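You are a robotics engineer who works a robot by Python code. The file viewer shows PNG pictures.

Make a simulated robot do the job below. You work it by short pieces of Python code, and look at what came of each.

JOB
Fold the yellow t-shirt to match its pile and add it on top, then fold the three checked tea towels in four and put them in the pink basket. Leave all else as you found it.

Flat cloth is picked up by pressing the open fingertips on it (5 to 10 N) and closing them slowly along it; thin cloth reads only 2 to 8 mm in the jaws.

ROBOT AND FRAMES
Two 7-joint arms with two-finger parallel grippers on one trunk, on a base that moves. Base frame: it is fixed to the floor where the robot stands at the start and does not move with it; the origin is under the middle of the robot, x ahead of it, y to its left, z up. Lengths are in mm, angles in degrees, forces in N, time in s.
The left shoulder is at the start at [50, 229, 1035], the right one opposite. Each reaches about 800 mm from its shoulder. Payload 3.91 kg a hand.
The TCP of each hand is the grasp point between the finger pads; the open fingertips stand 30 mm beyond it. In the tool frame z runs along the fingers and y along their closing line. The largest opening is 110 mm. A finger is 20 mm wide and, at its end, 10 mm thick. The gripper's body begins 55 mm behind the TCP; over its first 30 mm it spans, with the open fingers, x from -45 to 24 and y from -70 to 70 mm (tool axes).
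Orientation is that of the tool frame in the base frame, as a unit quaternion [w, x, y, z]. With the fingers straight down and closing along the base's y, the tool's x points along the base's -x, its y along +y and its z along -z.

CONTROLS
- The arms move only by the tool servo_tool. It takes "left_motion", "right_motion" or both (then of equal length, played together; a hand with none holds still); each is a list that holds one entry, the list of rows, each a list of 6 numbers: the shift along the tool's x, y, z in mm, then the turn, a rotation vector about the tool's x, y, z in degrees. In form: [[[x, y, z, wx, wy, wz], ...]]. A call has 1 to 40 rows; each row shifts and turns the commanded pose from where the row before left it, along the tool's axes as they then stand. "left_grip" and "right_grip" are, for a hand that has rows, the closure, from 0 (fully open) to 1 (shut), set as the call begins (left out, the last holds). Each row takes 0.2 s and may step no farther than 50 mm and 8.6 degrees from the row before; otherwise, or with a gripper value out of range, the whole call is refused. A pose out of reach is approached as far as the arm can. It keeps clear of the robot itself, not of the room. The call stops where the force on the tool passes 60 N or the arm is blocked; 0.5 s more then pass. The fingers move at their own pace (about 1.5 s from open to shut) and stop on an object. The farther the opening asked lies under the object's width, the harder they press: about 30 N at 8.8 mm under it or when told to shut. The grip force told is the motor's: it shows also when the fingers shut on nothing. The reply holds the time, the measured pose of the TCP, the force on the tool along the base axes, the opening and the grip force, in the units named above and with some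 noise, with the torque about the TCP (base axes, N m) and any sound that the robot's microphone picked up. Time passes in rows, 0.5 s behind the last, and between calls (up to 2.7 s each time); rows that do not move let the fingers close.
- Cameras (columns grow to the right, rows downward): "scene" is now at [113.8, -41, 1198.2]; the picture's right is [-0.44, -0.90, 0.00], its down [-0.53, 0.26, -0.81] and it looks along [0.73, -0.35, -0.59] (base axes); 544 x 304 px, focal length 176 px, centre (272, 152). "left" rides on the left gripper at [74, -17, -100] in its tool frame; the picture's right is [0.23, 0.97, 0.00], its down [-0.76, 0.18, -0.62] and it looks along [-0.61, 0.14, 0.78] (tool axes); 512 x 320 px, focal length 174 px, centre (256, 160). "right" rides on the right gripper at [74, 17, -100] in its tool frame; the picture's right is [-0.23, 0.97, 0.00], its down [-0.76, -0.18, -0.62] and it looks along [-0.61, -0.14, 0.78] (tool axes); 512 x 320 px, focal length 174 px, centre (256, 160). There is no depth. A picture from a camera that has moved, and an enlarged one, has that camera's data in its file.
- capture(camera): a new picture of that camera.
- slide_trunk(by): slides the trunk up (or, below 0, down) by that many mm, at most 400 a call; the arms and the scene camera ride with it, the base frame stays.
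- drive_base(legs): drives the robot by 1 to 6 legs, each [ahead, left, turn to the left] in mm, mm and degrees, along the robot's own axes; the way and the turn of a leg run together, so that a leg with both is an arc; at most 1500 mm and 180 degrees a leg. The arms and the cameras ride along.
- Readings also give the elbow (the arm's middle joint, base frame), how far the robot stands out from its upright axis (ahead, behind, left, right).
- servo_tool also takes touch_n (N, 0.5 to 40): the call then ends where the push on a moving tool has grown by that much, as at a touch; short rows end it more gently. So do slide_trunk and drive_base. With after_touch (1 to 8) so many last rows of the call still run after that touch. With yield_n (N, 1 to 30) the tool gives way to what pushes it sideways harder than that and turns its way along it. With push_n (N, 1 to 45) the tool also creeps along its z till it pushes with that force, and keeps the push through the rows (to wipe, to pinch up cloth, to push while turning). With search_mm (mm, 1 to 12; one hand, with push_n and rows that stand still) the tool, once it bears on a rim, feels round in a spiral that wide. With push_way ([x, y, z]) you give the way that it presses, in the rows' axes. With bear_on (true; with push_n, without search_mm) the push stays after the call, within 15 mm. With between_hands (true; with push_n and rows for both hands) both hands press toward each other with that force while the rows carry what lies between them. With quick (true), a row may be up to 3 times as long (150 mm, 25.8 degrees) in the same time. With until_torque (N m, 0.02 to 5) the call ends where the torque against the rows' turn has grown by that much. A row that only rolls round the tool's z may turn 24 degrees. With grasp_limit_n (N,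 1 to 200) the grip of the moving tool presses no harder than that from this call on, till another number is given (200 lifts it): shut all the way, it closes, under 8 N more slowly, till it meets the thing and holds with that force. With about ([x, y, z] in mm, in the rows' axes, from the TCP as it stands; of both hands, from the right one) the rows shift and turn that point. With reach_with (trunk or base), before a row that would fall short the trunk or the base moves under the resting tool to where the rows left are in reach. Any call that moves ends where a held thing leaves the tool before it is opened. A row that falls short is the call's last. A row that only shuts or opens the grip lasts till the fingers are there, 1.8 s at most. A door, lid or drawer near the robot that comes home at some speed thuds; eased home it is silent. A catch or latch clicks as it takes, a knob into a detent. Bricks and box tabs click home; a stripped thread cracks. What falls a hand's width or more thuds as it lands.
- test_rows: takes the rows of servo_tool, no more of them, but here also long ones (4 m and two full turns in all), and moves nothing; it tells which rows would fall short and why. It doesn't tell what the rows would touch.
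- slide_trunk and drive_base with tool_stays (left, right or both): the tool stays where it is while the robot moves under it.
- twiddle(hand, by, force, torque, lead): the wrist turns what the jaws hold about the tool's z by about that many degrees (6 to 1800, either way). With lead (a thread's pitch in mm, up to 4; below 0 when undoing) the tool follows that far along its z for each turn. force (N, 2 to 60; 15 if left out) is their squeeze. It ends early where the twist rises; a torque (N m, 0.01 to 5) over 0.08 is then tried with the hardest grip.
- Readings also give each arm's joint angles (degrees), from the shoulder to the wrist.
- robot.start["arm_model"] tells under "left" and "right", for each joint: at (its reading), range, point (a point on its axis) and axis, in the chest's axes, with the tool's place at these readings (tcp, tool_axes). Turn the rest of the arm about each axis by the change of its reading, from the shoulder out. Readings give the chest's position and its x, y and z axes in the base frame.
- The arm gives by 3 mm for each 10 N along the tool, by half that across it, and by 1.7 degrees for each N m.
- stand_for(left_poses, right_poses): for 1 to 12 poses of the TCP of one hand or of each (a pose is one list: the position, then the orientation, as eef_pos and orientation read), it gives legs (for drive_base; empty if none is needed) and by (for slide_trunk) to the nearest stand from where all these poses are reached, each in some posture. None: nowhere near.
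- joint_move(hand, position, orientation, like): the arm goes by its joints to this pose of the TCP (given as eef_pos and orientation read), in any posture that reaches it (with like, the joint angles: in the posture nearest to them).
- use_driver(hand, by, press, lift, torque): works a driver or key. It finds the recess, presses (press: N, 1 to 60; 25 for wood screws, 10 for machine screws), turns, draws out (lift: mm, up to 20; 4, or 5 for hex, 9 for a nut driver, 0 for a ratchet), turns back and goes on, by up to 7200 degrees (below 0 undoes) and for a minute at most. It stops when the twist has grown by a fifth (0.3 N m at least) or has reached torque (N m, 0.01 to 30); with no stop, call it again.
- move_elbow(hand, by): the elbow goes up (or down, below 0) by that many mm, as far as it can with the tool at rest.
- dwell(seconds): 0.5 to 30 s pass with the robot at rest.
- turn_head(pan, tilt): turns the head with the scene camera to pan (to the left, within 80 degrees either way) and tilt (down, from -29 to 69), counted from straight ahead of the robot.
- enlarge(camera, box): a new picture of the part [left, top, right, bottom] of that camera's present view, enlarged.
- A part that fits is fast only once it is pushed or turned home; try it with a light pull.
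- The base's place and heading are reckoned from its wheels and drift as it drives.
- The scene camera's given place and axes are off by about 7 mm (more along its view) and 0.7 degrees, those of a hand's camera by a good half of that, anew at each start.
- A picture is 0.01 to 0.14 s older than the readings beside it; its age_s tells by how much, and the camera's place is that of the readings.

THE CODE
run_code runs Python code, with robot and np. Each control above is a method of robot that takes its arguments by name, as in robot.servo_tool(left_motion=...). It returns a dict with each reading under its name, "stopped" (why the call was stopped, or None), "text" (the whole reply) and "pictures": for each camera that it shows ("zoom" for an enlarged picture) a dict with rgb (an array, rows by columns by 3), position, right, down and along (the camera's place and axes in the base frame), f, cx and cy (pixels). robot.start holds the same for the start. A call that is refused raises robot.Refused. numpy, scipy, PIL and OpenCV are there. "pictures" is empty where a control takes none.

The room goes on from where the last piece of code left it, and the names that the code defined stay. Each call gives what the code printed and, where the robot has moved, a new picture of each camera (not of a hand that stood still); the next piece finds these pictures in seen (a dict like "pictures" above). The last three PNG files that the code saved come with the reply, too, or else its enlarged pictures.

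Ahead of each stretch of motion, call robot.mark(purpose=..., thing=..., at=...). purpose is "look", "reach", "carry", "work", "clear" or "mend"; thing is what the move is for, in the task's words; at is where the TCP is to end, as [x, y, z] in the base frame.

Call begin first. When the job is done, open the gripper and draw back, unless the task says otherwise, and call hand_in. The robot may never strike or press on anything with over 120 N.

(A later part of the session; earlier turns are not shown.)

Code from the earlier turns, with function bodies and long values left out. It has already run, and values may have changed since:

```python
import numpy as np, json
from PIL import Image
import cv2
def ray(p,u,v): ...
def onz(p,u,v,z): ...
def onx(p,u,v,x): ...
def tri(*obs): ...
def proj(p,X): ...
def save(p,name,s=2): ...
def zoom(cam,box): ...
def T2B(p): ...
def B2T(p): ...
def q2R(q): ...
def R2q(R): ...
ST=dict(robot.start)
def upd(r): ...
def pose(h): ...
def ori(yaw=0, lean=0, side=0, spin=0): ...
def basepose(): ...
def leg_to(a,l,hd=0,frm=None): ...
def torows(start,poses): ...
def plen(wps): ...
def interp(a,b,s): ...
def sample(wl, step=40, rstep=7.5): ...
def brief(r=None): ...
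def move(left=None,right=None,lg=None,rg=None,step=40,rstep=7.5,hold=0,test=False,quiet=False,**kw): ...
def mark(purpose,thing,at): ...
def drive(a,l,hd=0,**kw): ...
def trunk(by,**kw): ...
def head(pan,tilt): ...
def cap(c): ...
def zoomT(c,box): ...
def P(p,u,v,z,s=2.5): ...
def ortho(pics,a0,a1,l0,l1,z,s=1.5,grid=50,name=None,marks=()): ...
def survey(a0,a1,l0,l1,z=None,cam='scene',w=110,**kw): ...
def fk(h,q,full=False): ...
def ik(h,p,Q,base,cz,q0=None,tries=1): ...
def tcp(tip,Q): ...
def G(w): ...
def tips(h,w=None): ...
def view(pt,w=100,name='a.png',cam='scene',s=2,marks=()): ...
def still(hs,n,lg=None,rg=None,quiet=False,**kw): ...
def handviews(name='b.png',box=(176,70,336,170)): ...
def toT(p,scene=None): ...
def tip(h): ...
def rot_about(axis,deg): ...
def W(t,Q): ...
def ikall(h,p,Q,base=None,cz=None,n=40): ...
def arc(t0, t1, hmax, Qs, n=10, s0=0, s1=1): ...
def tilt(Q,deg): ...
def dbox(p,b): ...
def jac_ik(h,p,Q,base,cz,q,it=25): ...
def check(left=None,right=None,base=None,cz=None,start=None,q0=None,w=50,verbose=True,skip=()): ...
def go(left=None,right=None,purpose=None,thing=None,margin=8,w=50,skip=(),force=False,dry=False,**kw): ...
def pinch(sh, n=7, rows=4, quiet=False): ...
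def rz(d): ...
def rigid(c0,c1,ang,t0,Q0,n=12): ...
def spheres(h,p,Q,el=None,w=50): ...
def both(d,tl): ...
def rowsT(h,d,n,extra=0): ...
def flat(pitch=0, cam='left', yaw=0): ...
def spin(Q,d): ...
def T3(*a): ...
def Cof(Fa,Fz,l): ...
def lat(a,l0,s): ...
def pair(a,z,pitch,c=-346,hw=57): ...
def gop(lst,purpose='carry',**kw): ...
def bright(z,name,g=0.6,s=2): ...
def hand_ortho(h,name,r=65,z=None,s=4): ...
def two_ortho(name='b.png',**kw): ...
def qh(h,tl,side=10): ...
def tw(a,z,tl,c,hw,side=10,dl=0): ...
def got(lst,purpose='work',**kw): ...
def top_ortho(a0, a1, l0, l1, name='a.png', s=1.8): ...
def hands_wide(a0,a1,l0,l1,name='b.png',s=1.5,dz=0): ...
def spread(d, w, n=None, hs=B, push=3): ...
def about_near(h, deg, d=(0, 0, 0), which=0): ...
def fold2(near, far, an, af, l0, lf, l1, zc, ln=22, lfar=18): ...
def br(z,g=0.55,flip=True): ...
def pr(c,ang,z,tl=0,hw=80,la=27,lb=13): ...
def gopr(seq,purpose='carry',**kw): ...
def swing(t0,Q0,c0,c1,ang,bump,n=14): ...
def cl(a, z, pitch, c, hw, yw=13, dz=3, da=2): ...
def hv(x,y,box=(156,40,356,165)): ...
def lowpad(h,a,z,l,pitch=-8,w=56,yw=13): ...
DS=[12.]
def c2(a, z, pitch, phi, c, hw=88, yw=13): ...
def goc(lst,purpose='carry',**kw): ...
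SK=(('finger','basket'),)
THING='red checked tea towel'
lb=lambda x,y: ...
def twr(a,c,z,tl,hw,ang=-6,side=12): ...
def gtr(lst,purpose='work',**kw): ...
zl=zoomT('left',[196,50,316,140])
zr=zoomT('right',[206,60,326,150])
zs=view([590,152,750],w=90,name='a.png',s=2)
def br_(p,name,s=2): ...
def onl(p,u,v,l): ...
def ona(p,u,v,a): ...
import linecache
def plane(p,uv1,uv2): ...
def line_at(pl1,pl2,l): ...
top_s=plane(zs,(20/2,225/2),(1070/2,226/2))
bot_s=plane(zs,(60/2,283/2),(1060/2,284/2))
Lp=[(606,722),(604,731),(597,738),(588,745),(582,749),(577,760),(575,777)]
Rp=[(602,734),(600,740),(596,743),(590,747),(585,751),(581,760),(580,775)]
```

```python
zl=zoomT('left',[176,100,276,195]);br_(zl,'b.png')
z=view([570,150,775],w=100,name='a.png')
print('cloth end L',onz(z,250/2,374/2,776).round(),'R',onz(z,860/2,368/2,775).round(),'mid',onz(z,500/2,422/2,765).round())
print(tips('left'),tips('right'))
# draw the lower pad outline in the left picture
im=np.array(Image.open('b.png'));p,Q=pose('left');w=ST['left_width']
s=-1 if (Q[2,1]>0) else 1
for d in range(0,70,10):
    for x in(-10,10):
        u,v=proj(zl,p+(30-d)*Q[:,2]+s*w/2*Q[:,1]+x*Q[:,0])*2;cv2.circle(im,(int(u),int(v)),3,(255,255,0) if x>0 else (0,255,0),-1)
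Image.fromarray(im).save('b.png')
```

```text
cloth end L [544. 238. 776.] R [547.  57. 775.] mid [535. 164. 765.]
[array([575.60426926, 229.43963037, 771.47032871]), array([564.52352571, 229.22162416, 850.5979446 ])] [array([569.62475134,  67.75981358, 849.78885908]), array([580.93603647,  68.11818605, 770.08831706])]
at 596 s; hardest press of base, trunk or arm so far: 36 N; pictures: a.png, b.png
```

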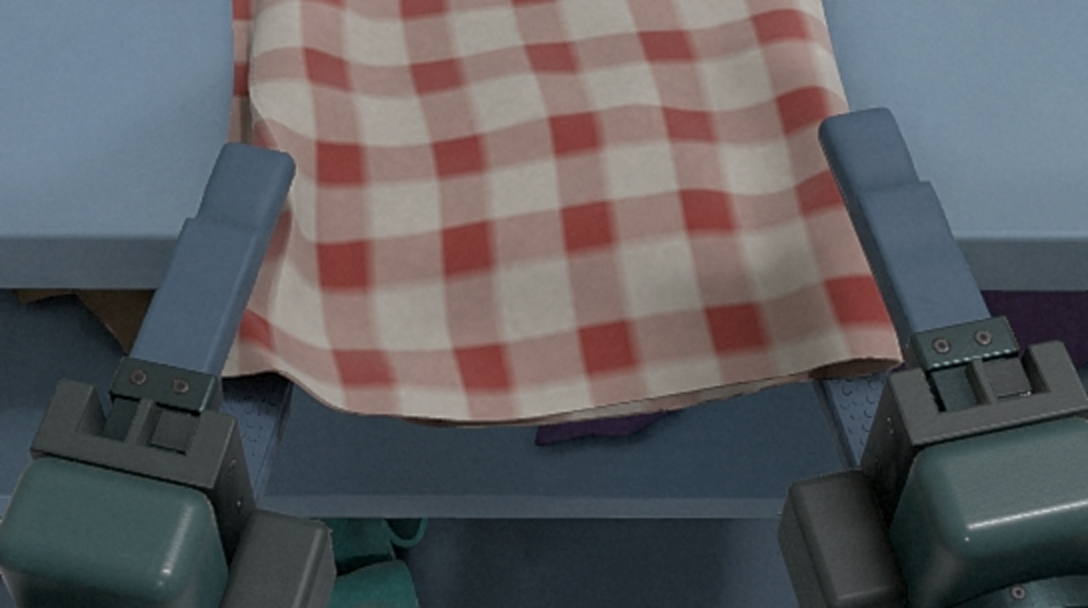

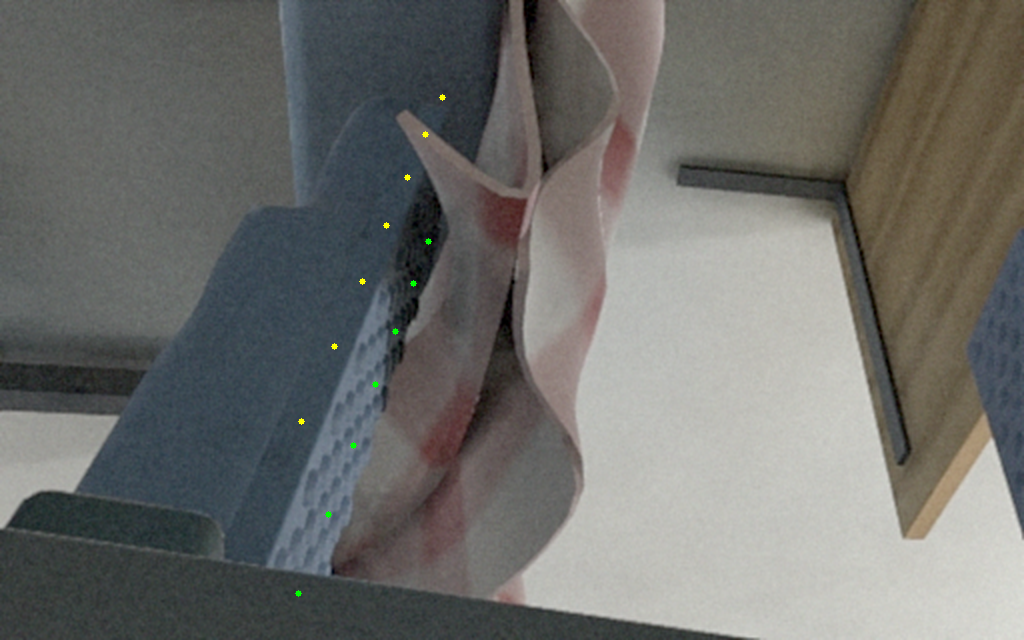

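```python
for nm,uv in[('corner',(400,115)),('edge1',(470,170)),('bend',(525,195)),('edge2',(538,150)),('edge3',(520,20))]:
    print(nm,onl(zl,uv[0]/2,uv[1]/2,258).round())
for uv in[(445,215),(420,310),(390,380),(335,560)]: print('hem',onz(zl,uv[0]/2,uv[1]/2,773).round(),onl(zl,uv[0]/2,uv[1]/2,235).round())
print(zl['position'])
```

```text
corner [550. 258. 774.]
edge1 [544. 258. 780.]
bend [542. 258. 785.]
edge2 [548. 258. 786.]
edge3 [567. 258. 784.]
hem [ 985. -173.  773.] [562. 235. 778.]
hem [638. 133. 773.] [547. 235. 776.]
hem [551. 218. 773.] [538. 235. 774.]
hem [503. 260. 773.] [517. 235. 771.]
[463.5732557  329.79988872 779.2       ]
at 596 s; hardest press of base, trunk or arm so far: 36 N; pictures: none, as the robot has not moved
```

```python
tl,tr=tip('left'),tip('right');Ql=pose('left')[1];Qr=pose('right')[1]
r=go([W(tl+[-9,0,3],Ql)],[W(tr+[2,0,1],Qr)],'reach',w=35,step=5,quiet=True)
tl,tr=tip('left'),tip('right')
r=go([W(tl+[2,0,-22],Ql)],[W(tr+[1,0,-22],Qr)],'reach',w=20,step=4.5,lg=1,rg=1,hold=3)
print(tip('left'),tip('right'))
handviews(box=(176,80,336,180))
z=view([570,150,785],w=100)
```

```text
check n=1 [] ik {'l': (0, [54, 35, -111, 109, -58, -81, 24]), 'r': (0, [52, 37, -107, 107, -59, -78, 26])}
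 check n=1 [] ik {'l': (0, [53, 33, -112, 105, -59, -81, 27]), 'r': (0, [51, 35, -108, 103, -61, -78, 29])}
t 598.9
 l [533.7 236.  788.5] z->[ 0.97 -0.23  0.13] F[ 1.2 -0.5  1.8] w3.2 g30 j[  53   34 -112  105  -60  -81   28]
 r [549.2  61.9 783.9] z->[0.96 0.22 0.14] F[-0.4 -0.  -0.7] w3.1 g30 j[  51   34 -109  102  -61  -78   29]
 base [ 76.5 152.4   0.4] chest z 1083
 left joints allow a turn about the tool's z of: [220.0, -150.0] | right joints allow a turn about the tool's z of: [150.0, -220.0] | hardest press of base, trunk or arm so far: 36 N | stops so far: 1
[562.682841   229.19392972 792.43970173] [578.09254264  68.66283888 788.06460996]
at 599 s; hardest press of base, trunk or arm so far: 36 N; pictures: scene, right, left, b.png, a.png
```

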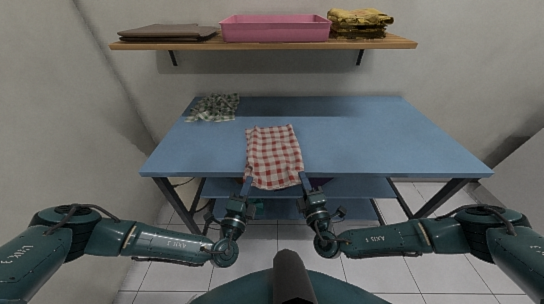

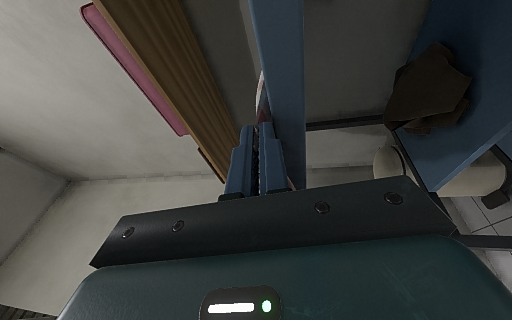

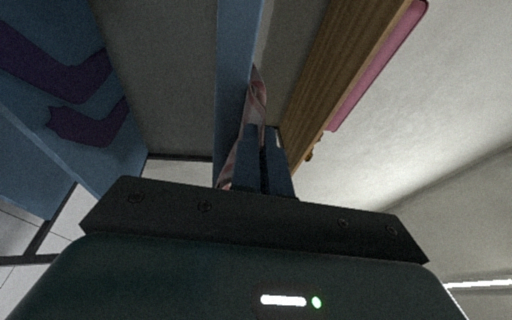

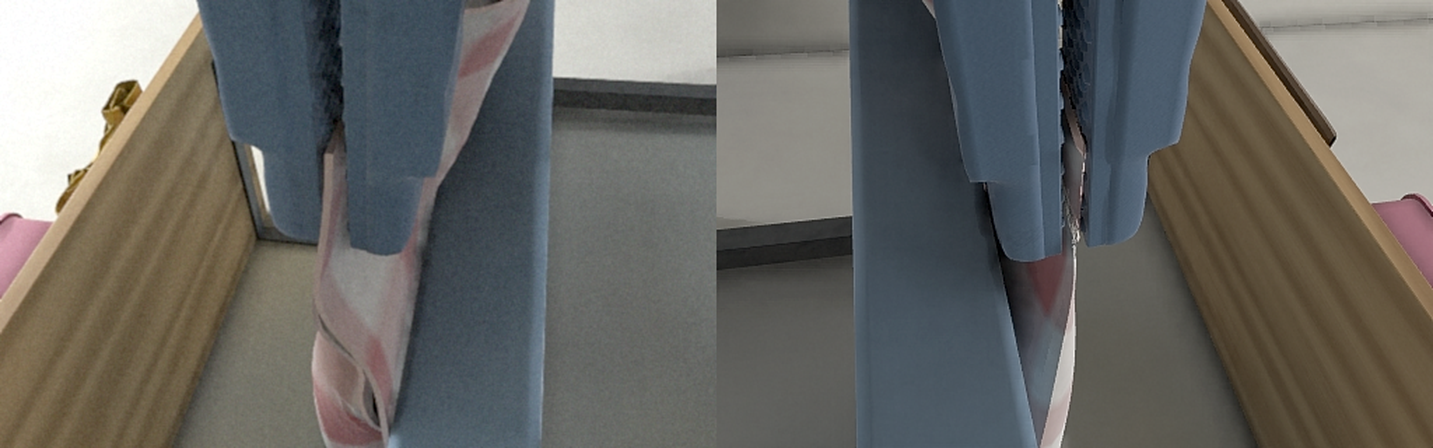

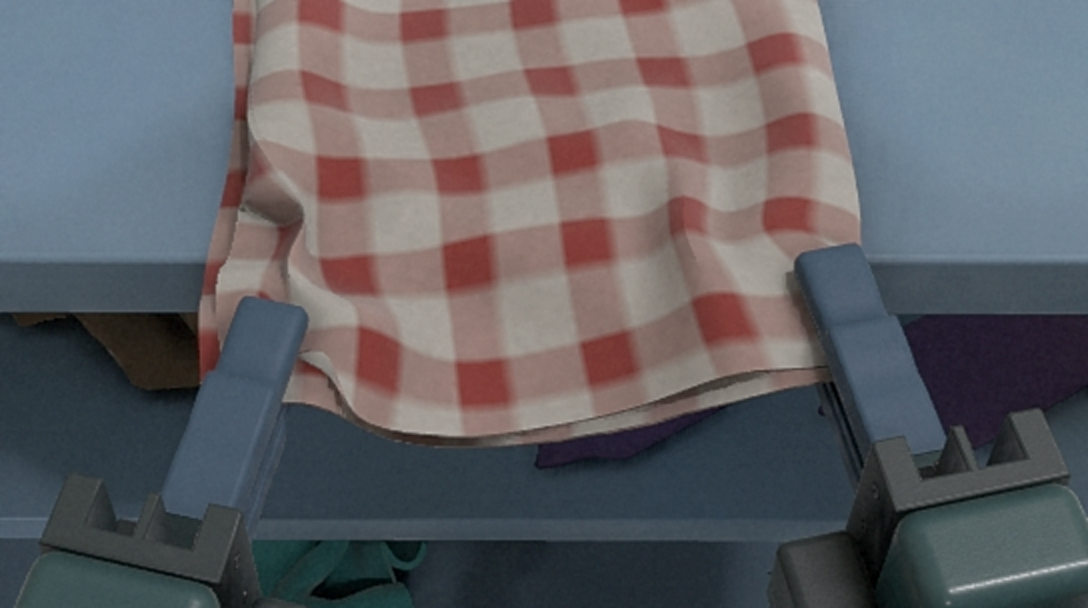

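```python
z=view([560,232,790],w=45,name='a.png')
zl=zoomT('left',[225,95,295,165]);br_(zl,'b.png')
zr=zoomT('right',[225,95,295,165]);br_(zr,'c.png')
```

```text
at 599 s; hardest press of base, trunk or arm so far: 36 N; pictures: a.png, b.png, c.png
```

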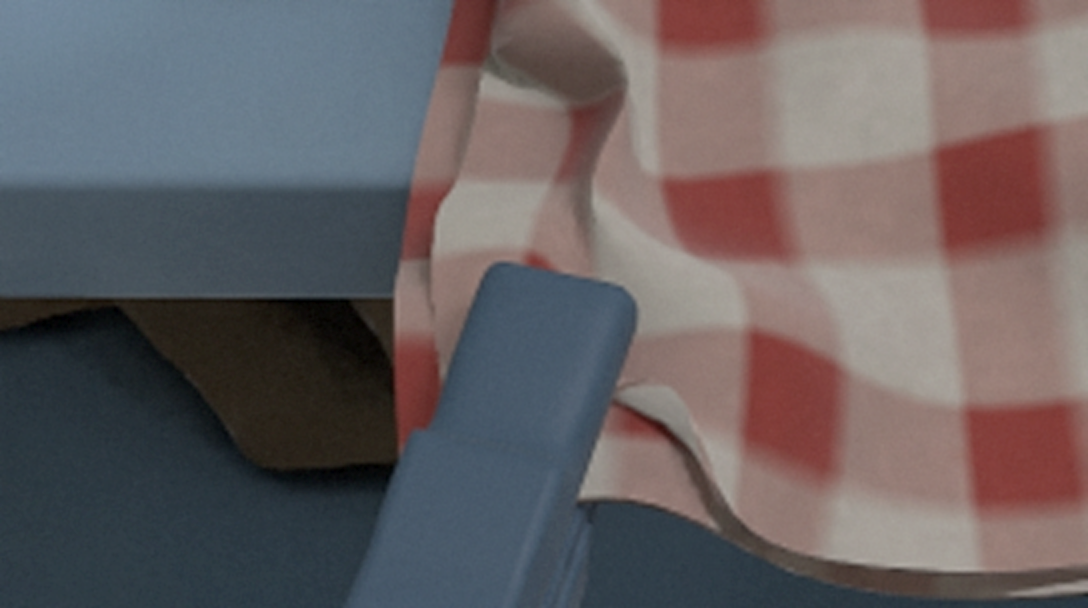

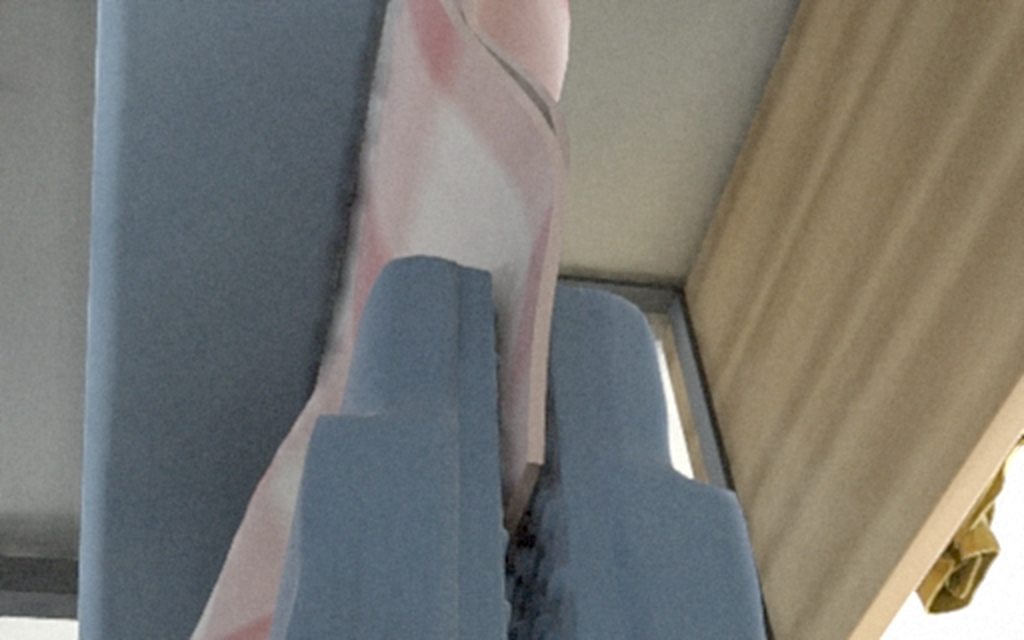

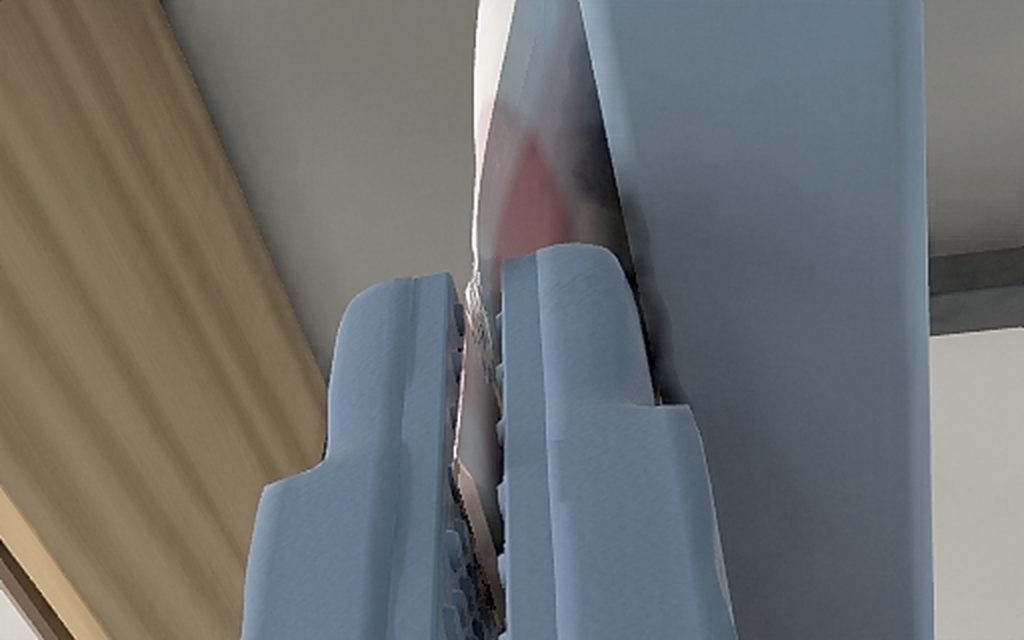

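```python
def god(lst,purpose='carry',**kw):
    P_=[]
    for ds,*x in lst:
        DS[0]=ds;P_.append(c2(*x))
    return go([p[0] for p in P_],[p[1] for p in P_],purpose,**{'w':4,**kw})
r=god([(-7,574,817,5,20,149,81),(-5,600,900,25,55,149,83),(-3,630,1020,35,80,150,85)],step=30)
view([620,150,930],w=220)
handviews(box=(156,40,356,165))
```

```text
check n=12 [] ik {'l': (0, [96, 41, -84, 118, 48, -71, -13]), 'r': (0, [94, 43, -84, 119, 46, -71, -13])}
t 602.1
 l [ 605.9  241.6 1040.9] z->[ 0.8  -0.23 -0.56] F[ 0.1 -0.2  1. ] w3.2 g30 j[ 97  41 -85 118  49 -70 -13]
 r [ 606.9   59.  1031.6] z->[ 0.8   0.22 -0.56] F[-0.4 -0.  -0.8] w3.1 g30 j[ 94  42 -83 118  46 -71 -14]
 base [ 76.5 152.4   0.4] chest z 1081
 left joints allow a turn about the tool's z of: [200.0, -260.0] | right joints allow a turn about the tool's z of: [260.0, -200.0] | hardest press of base, trunk or arm so far: 36 N | stops so far: 1
at 602 s; hardest press of base, trunk or arm so far: 36 N; pictures: scene, right, left, a.png, b.png
```

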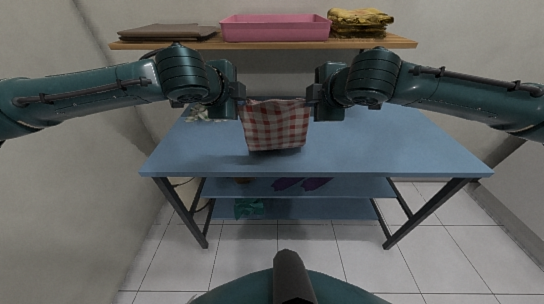

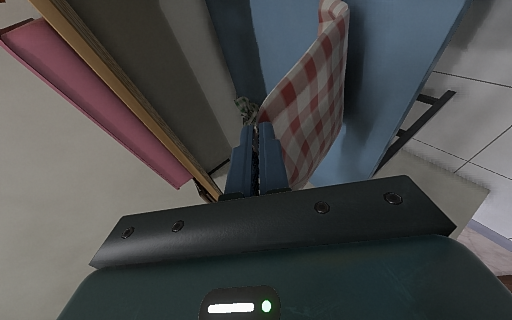

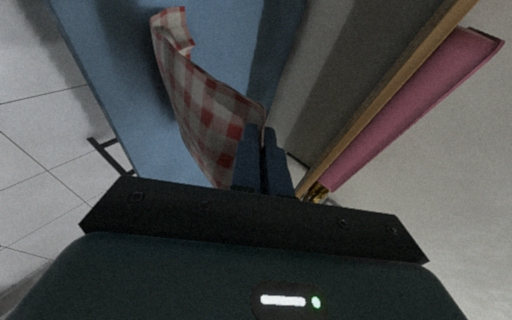

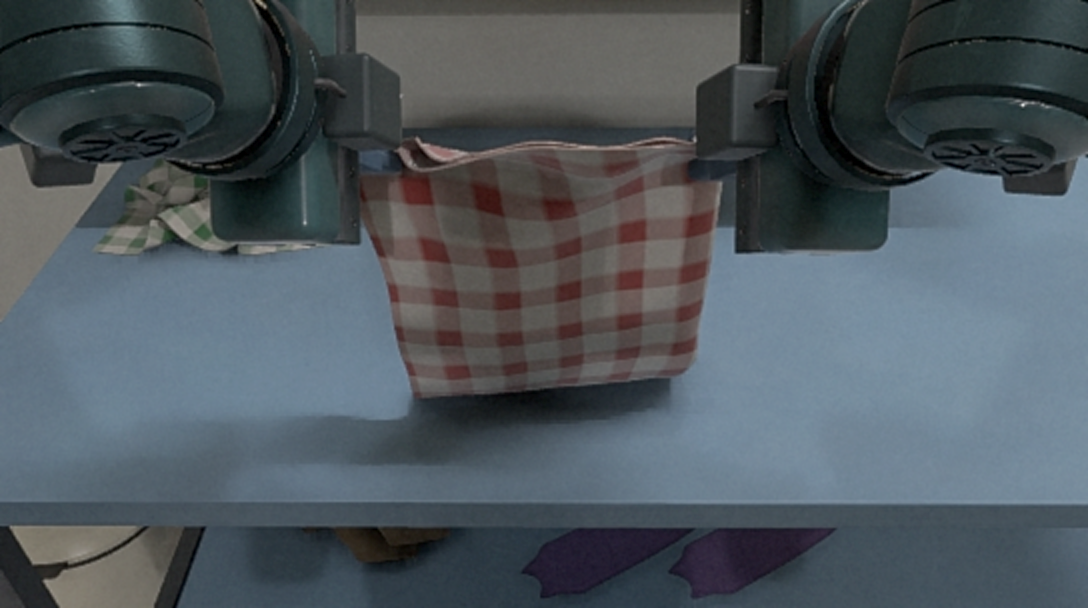

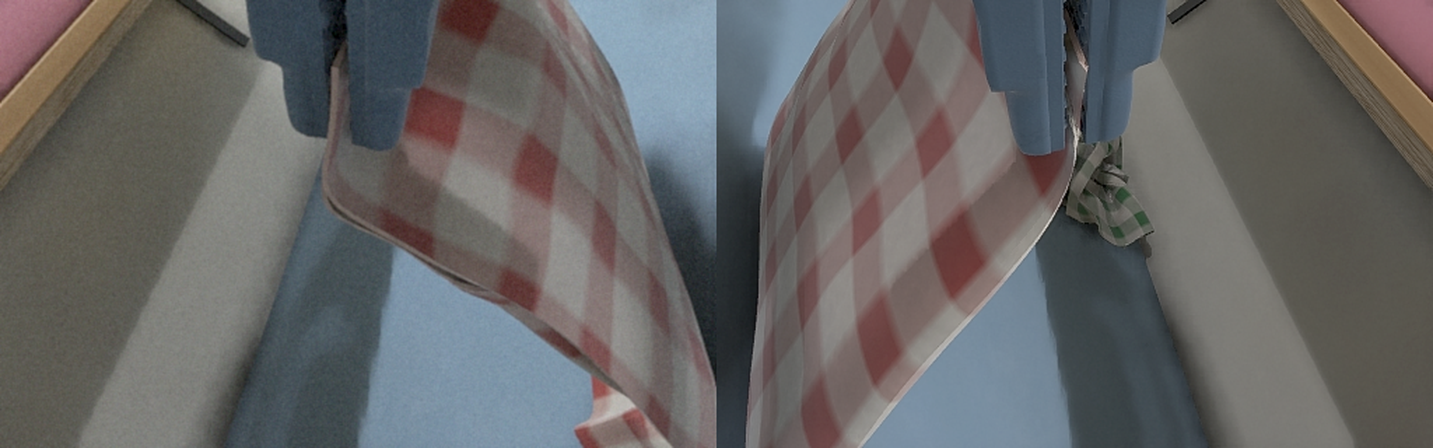

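```python
r=god([(-3,620,1130,30,90,151,86),(-3,600,1280,22,90,152,87)],step=35,quiet=True)
mark('carry',THING,[838,235,1480])
trunk(200);head(0,30)
print(tip('left'),tip('right'))
S_,L_,R_=cap('scene'),cap('left'),cap('right')
z=zoomT('left',[0,0,320,200]);save(np.asarray(z['rgb']).astype(np.uint8),'a.png',2)
z=zoomT('right',[192,0,512,200]);save(np.asarray(z['rgb']).astype(np.uint8),'b.png',2)
zs=view([620,150,1300],w=260,name='c.png')
```

```text
check n=11 [] ik {'l': (0, [121, 35, -71, 104, 67, -81, -28]), 'r': (0, [118, 36, -69, 106, 64, -83, -27])}
t 607.2
 l [ 572.5  245.1 1495.8] z->[ 0.9  -0.22 -0.36] F[ 0.1 -0.1  1.4] w3.2 g30 j[121  36 -71 104  66 -81 -28]
 r [ 573.9   58.3 1484.6] z->[ 0.9   0.23 -0.37] F[-0.2  0.3 -0.9] w3.1 g30 j[119  36 -70 106  65 -82 -27]
 base [ 76.5 152.4   0.4] chest z 1282
 hardest press of base, trunk or arm so far: 36 N | stops so far: 1
[ 599.27189565  238.07356325 1485.30331599] [ 600.55246943   65.24393153 1474.0841587 ]
at 608 s; hardest press of base, trunk or arm so far: 36 N; pictures: scene, right, left, a.png, b.png, c.png
```

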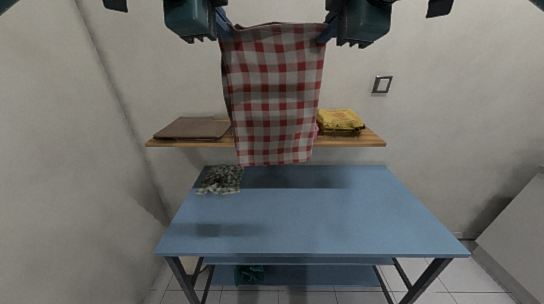

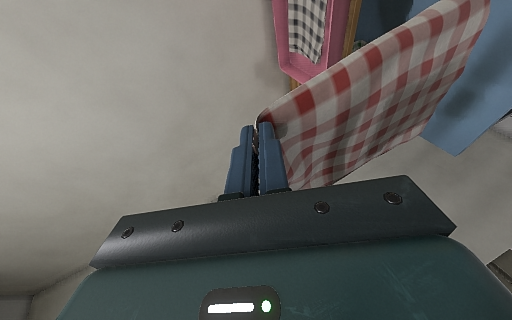

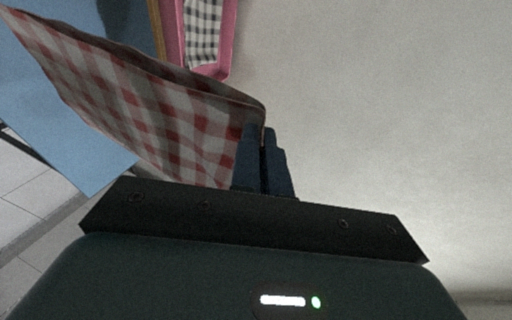

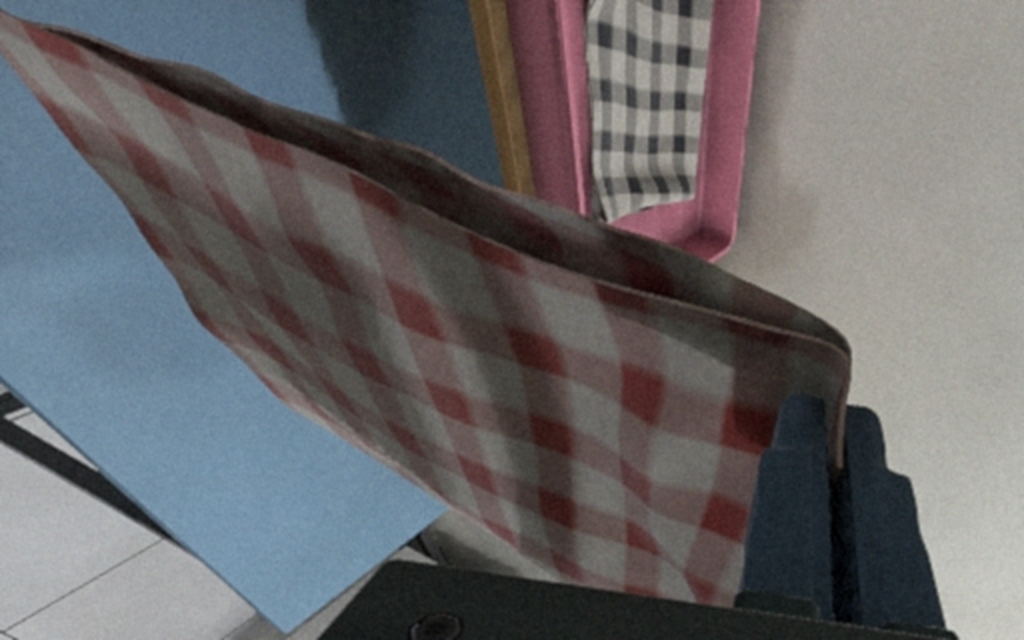

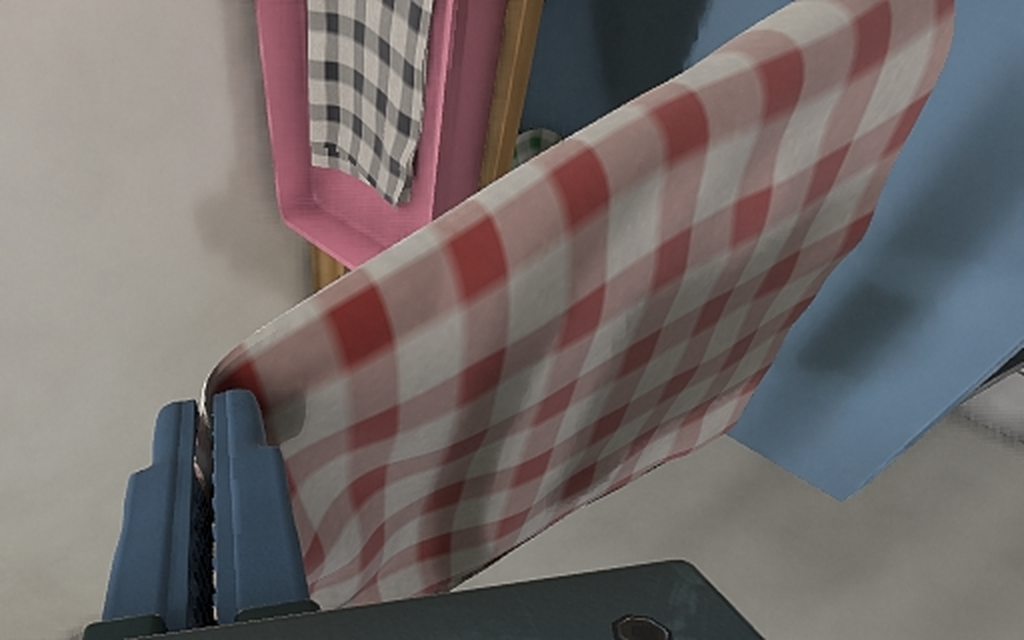

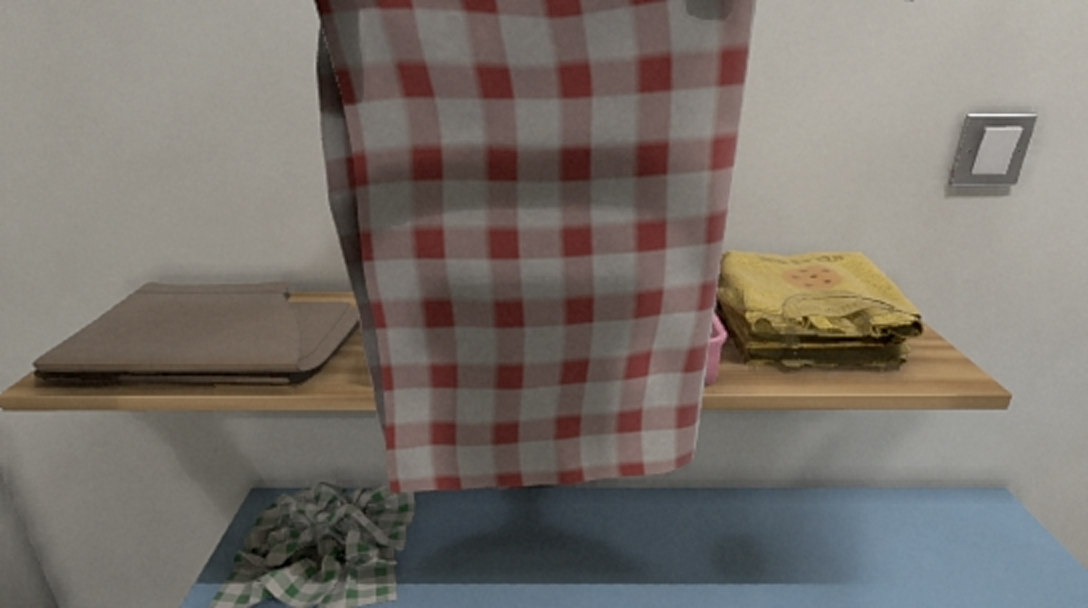

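```python
zl_=zoomT('left',[0,0,320,200]);zr_=zoomT('right',[192,0,512,200])
print('BR',tri((zs,693/2,460/2),(zl_,200/2,320/2)));print('BL',tri((zs,393/2,492/2),(zr_,865/2,237/2)))
mark('carry',THING,[835,235,1485])
drive(312,150)
print(tip('left'),tip('right'))
```

```text
BR (array([ 611.09547042,   81.06954208, 1174.41421228]), [35.04472315485023, 35.044723154850196])
BL (array([ 632.06683658,  218.37820958, 1127.71100006]), [49.083426644222456, 49.08342664422239])
t 610.5
 l [ 808.8  232.6 1496.8] z->[ 0.9  -0.24 -0.36] F[ 0.1 -0.2  1.3] w3.2 g30 j[121  36 -71 104  67 -81 -28]
 r [ 807.4   46.  1485.3] z->[ 0.91  0.21 -0.37] F[-0.3  0.2 -0.8] w3.1 g30 j[119  36 -70 106  65 -82 -27]
 base [310.8 142.3  -0.8] chest z 1282
 hardest press of base, trunk or arm so far: 36 N | stops so far: 1
[ 835.85881969  225.50117691 1485.90917897] [ 834.54047361   52.4340158  1474.28715013]
at 610 s; hardest press of base, trunk or arm so far: 36 N; pictures: scene, right, left, 1711_zoom.png, 1712_zoom.png
```

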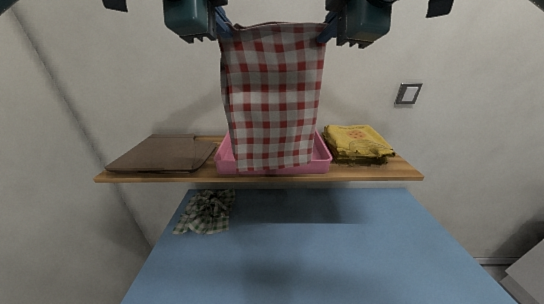

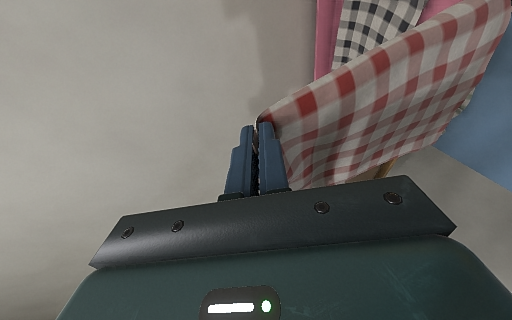

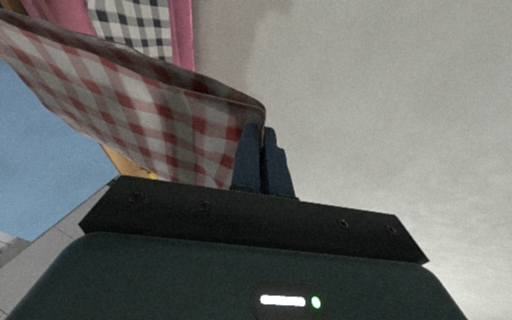

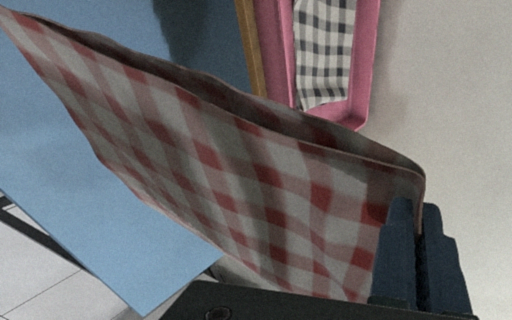

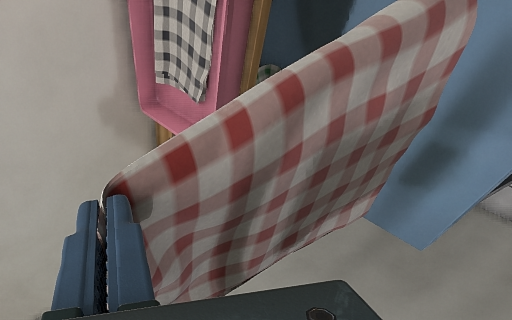

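```python
z=view([900,140,1170],w=150,name='a.png')
S_,L_,R_=cap('scene'),cap('left'),cap('right')
zr_=zoomT('right',[300,0,512,132]);br_(zr_,'b.png')
zl_=zoomT('left',[0,0,212,132]);br_(zl_,'c.png')
```

```text
at 613 s; hardest press of base, trunk or arm so far: 36 N; pictures: a.png, b.png, c.png
```

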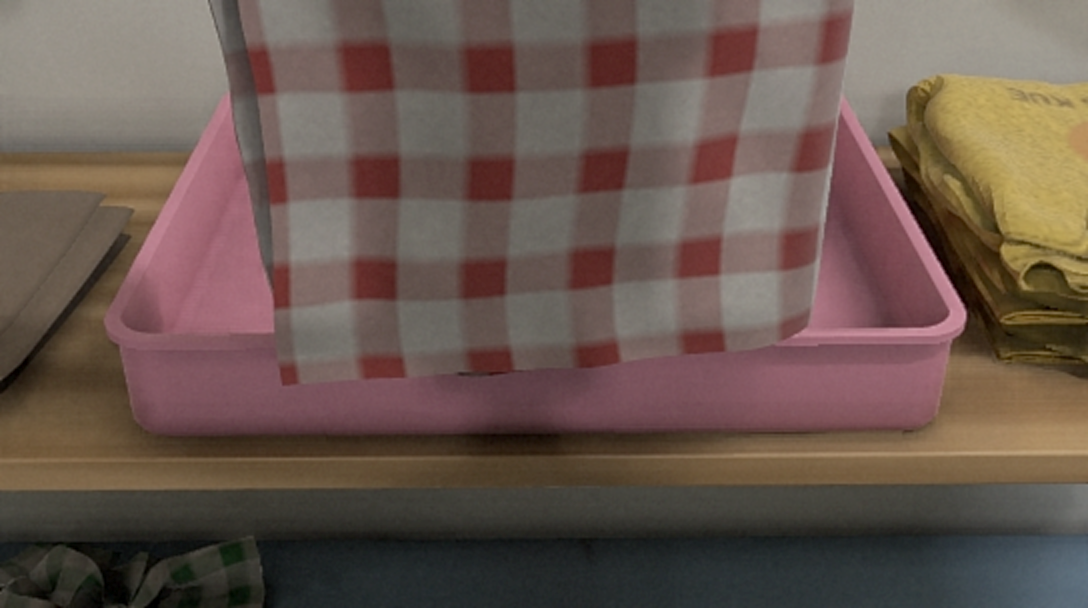

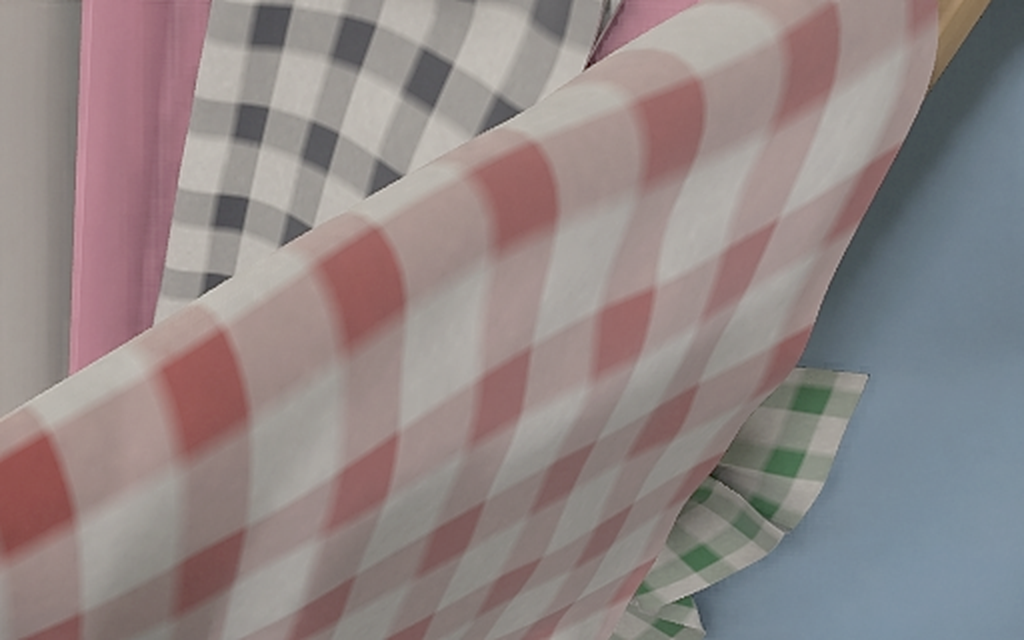

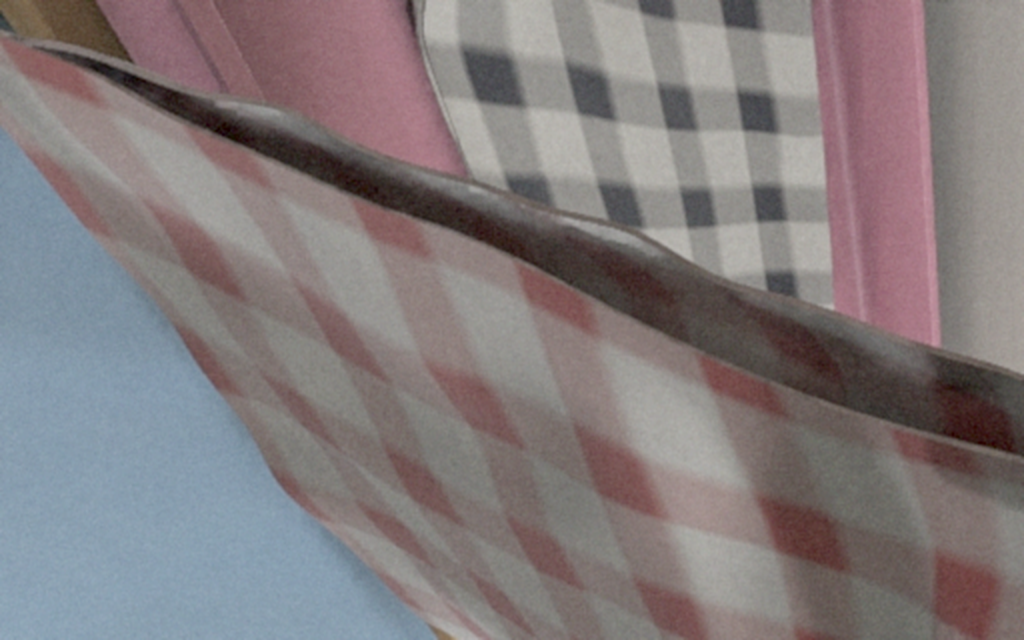

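```python
print('rim',[onz(z,u/2,v/2,1166).round() for u,v in[(106,325),(200,336),(900,331),(965,318)]])
print('shelf front',[onz(z,u/2,v/2,1108).round() for u,v in[(50,457),(1040,453)]])
print('BL',tri((z,283/2,386/2),(L_,-2,6)),ona(z,283/2,386/2,840).round(),'BR',tri((z,808/2,328/2),(zl_,275/2,480/2)),tri((z,808/2,328/2),(zr_,936/2,70/2)),ona(z,808/2,328/2,850).round())
print('grey far',[onz(zr_,u/2,v/2,1128).round() for u,v in[(212,5),(157,320)]],'grey near',onz(zr_,605/2,25/2,1122).round(),[onz(zl_,u/2,v/2,1130).round() for u,v in[(420,20),(468,178),(812,5),(832,305)]])
print('far rim',onz(zr_,80/2,5/2,1166).round(),onz(zl_,925/2,5/2,1166).round())
print(z['position'])
```

```text
rim [array([ 895.,  326., 1166.]), array([ 886.,  284., 1166.]), array([ 887.,   -9., 1166.]), array([ 897.,  -39., 1166.])]
shelf front [array([ 880.,  356., 1108.]), array([ 879.,  -76., 1108.])]
BL (array([ 831.87583038,  232.67388758, 1183.82516469]), [7.540182303812486, 7.540182303812278]) [ 840.  241. 1173.] BR (array([ 840.5075998 ,   70.37265984, 1173.86328669]), [36.1787591957888, 36.178759195788764]) (array([ 829.83755805,   47.58579979, 1206.39223937]), [2.8579573576702626, 2.8579573576703616]) [ 850.   40. 1191.]
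grey far [array([1118.,   75., 1128.]), array([1132.,  220., 1128.])] grey near [ 950.   74. 1122.] [array([ 956.,  202., 1130.]), array([ 949.,  158., 1130.]), array([1132.,  193., 1130.]), array([1115.,   61., 1130.])]
far rim [1163.   66. 1166.] [1168.  200. 1166.]
[ 436.5341237   147.96566816 1455.41372589]
at 613 s; hardest press of base, trunk or arm so far: 36 N; pictures: none, as the robot has not moved
```

```python
c=147
r=god([(-1,838,1424,24,90,c,87)],'work',step=25,skip=SK,quiet=True)
mark('work',THING,[910,235,1425])
drive(385,148)
print(tip('left'),tip('right'))
r=god([(-1,975,1383,31,90,c,87),(-1,1030,1340,36,90,c,87)],'work',step=20,skip=SK)
z=view([980,150,1180],w=200,name='a.png')
zl_=zoomT('left',[0,0,320,200]);br_(zl_,'b.png')
zr_=zoomT('right',[192,0,512,200]);br_(zr_,'c.png')
```

```text
check n=3 [] ik {'l': (0, [116, 40, -73, 112, 63, -80, -23]), 'r': (0, [114, 37, -73, 112, 61, -80, -22])}
t 616.3
 l [ 884.5  253.9 1439.6] z->[ 0.89 -0.21 -0.4 ] F[ 0.1 -0.6  1.6] w3.2 g30 j[116  40 -73 112  63 -80 -23]
 r [ 887.6   66.8 1432.7] z->[ 0.89  0.24 -0.4 ] F[-0.   0.1 -1.1] w3.1 g30 j[114  38 -72 112  61 -80 -23]
 base [386.  148.9   0.2] chest z 1281
 hardest press of base, trunk or arm so far: 36 N | stops so far: 1
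[ 911.33987399  247.56556839 1427.66881667] [ 914.14216503   74.07859208 1420.83498357]
 check n=6 [] ik {'l': (0, [106, 30, -78, 87, 66, -69, -36]), 'r': (0, [104, 31, -77, 88, 64, -70, -36])}
t 618.7
 l [1004.7  240.3 1361.5] z->[ 0.79 -0.23 -0.57] F[-0.2 -0.4  1.2] w3.2 g30 j[106  30 -78  87  65 -69 -35]
 r [1004.4   53.1 1354.1] z->[ 0.79  0.22 -0.57] F[-0.6  0.  -0.5] w3.1 g30 j[103  32 -76  89  63 -70 -36]
 base [386.2 149.    0.2] chest z 1282
 left joints allow a turn about the tool's z of: [140.0, -260.0] | right joints allow a turn about the tool's z of: [260.0, -140.0] | hardest press of base, trunk or arm so far: 36 N | stops so far: 1
at 619 s; hardest press of base, trunk or arm so far: 36 N; pictures: scene, right, left, a.png, b.png, c.png
```

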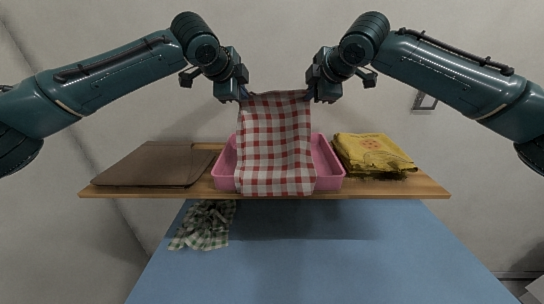

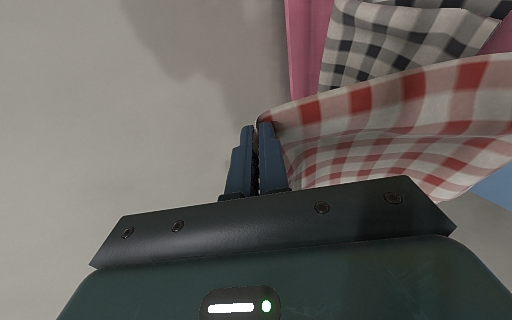

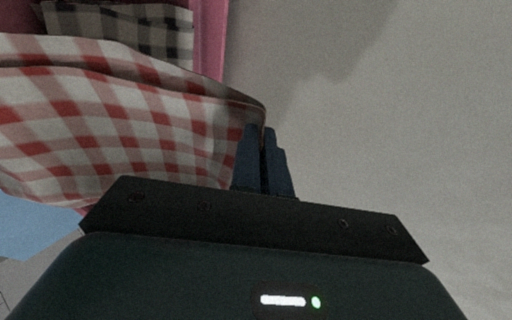

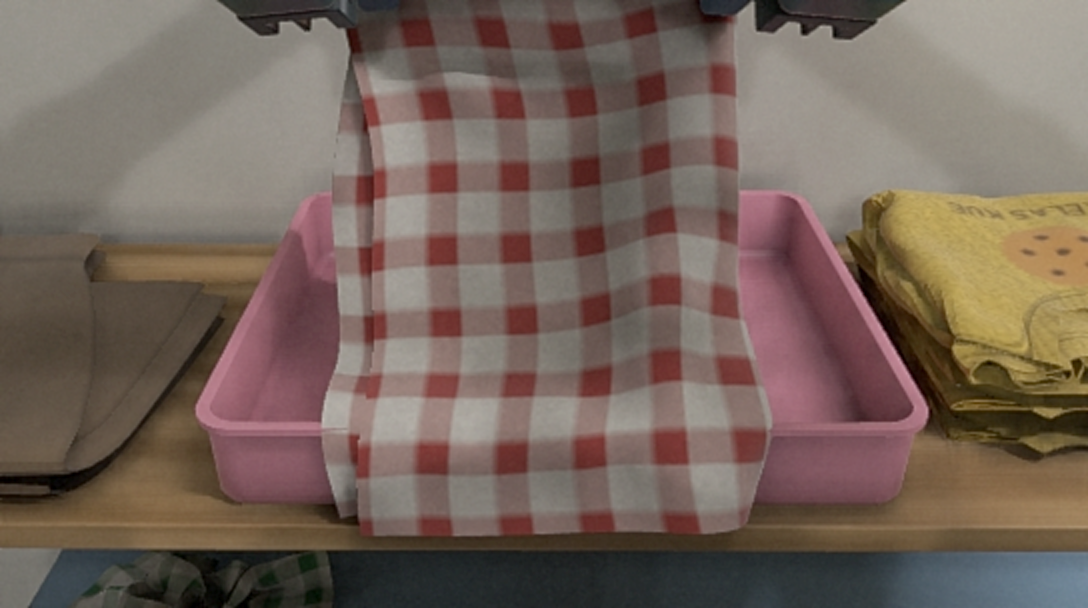

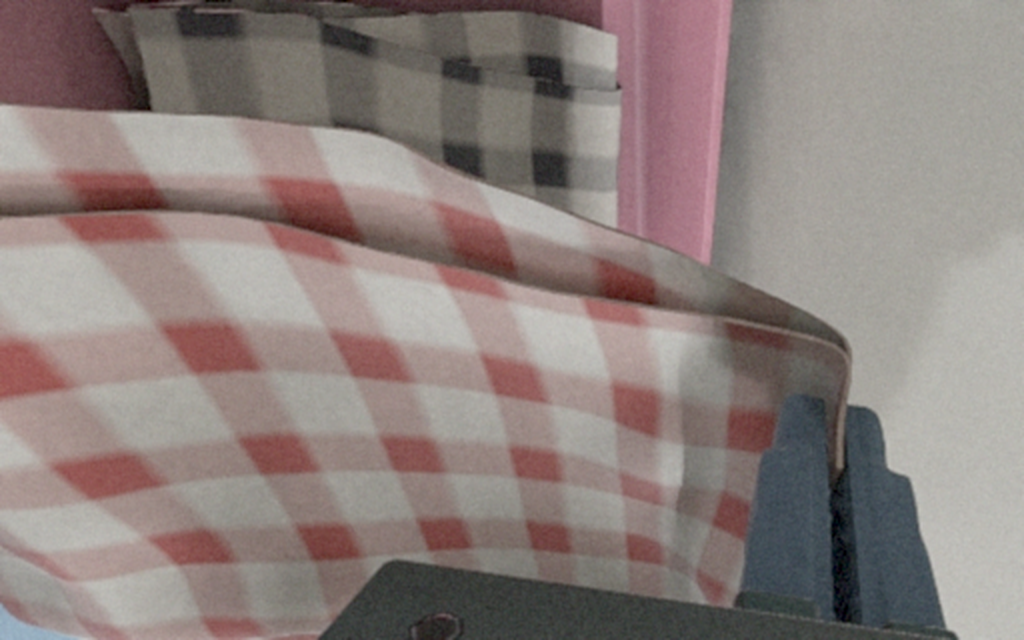

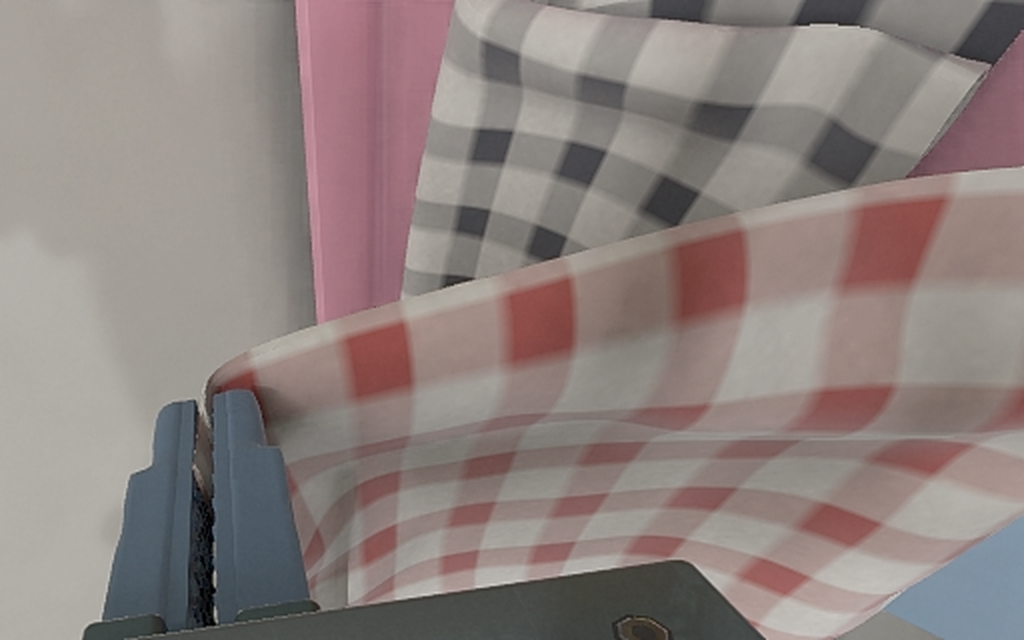

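```python
r=god([(-1,1085,1330,39,90,c,87),(-1,1120,1320,42,90,c,87)],'work',step=14,skip=SK)
z=view([980,150,1180],w=200,name='a.png')
zl_=zoomT('left',[0,0,320,200]);br_(zl_,'b.png')
zr_=zoomT('right',[192,0,512,200]);br_(zr_,'c.png')
```

```text
check n=4 [] ik {'l': (0, [104, 15, -78, 52, 74, -65, -56]), 'r': (0, [102, 17, -76, 55, 71, -65, -56])}
t 621.1
 l [1099.   240.5 1341.5] z->[ 0.72 -0.22 -0.66] F[-0.4 -0.2  1.1] w3.2 g30 j[104  15 -77  52  72 -65 -56]
 r [1099.4   53.5 1335.2] z->[ 0.72  0.23 -0.65] F[-0.4 -0.  -0.7] w3.1 g30 j[102  17 -75  54  71 -65 -57]
 base [386.3 148.9   0.2] chest z 1281
 left joints allow a turn about the tool's z of: [110.0, -270.0] | right joints allow a turn about the tool's z of: [270.0, -110.0] | hardest press of base, trunk or arm so far: 36 N | stops so far: 1
at 622 s; hardest press of base, trunk or arm so far: 36 N; pictures: scene, right, left, a.png, b.png, c.png
```

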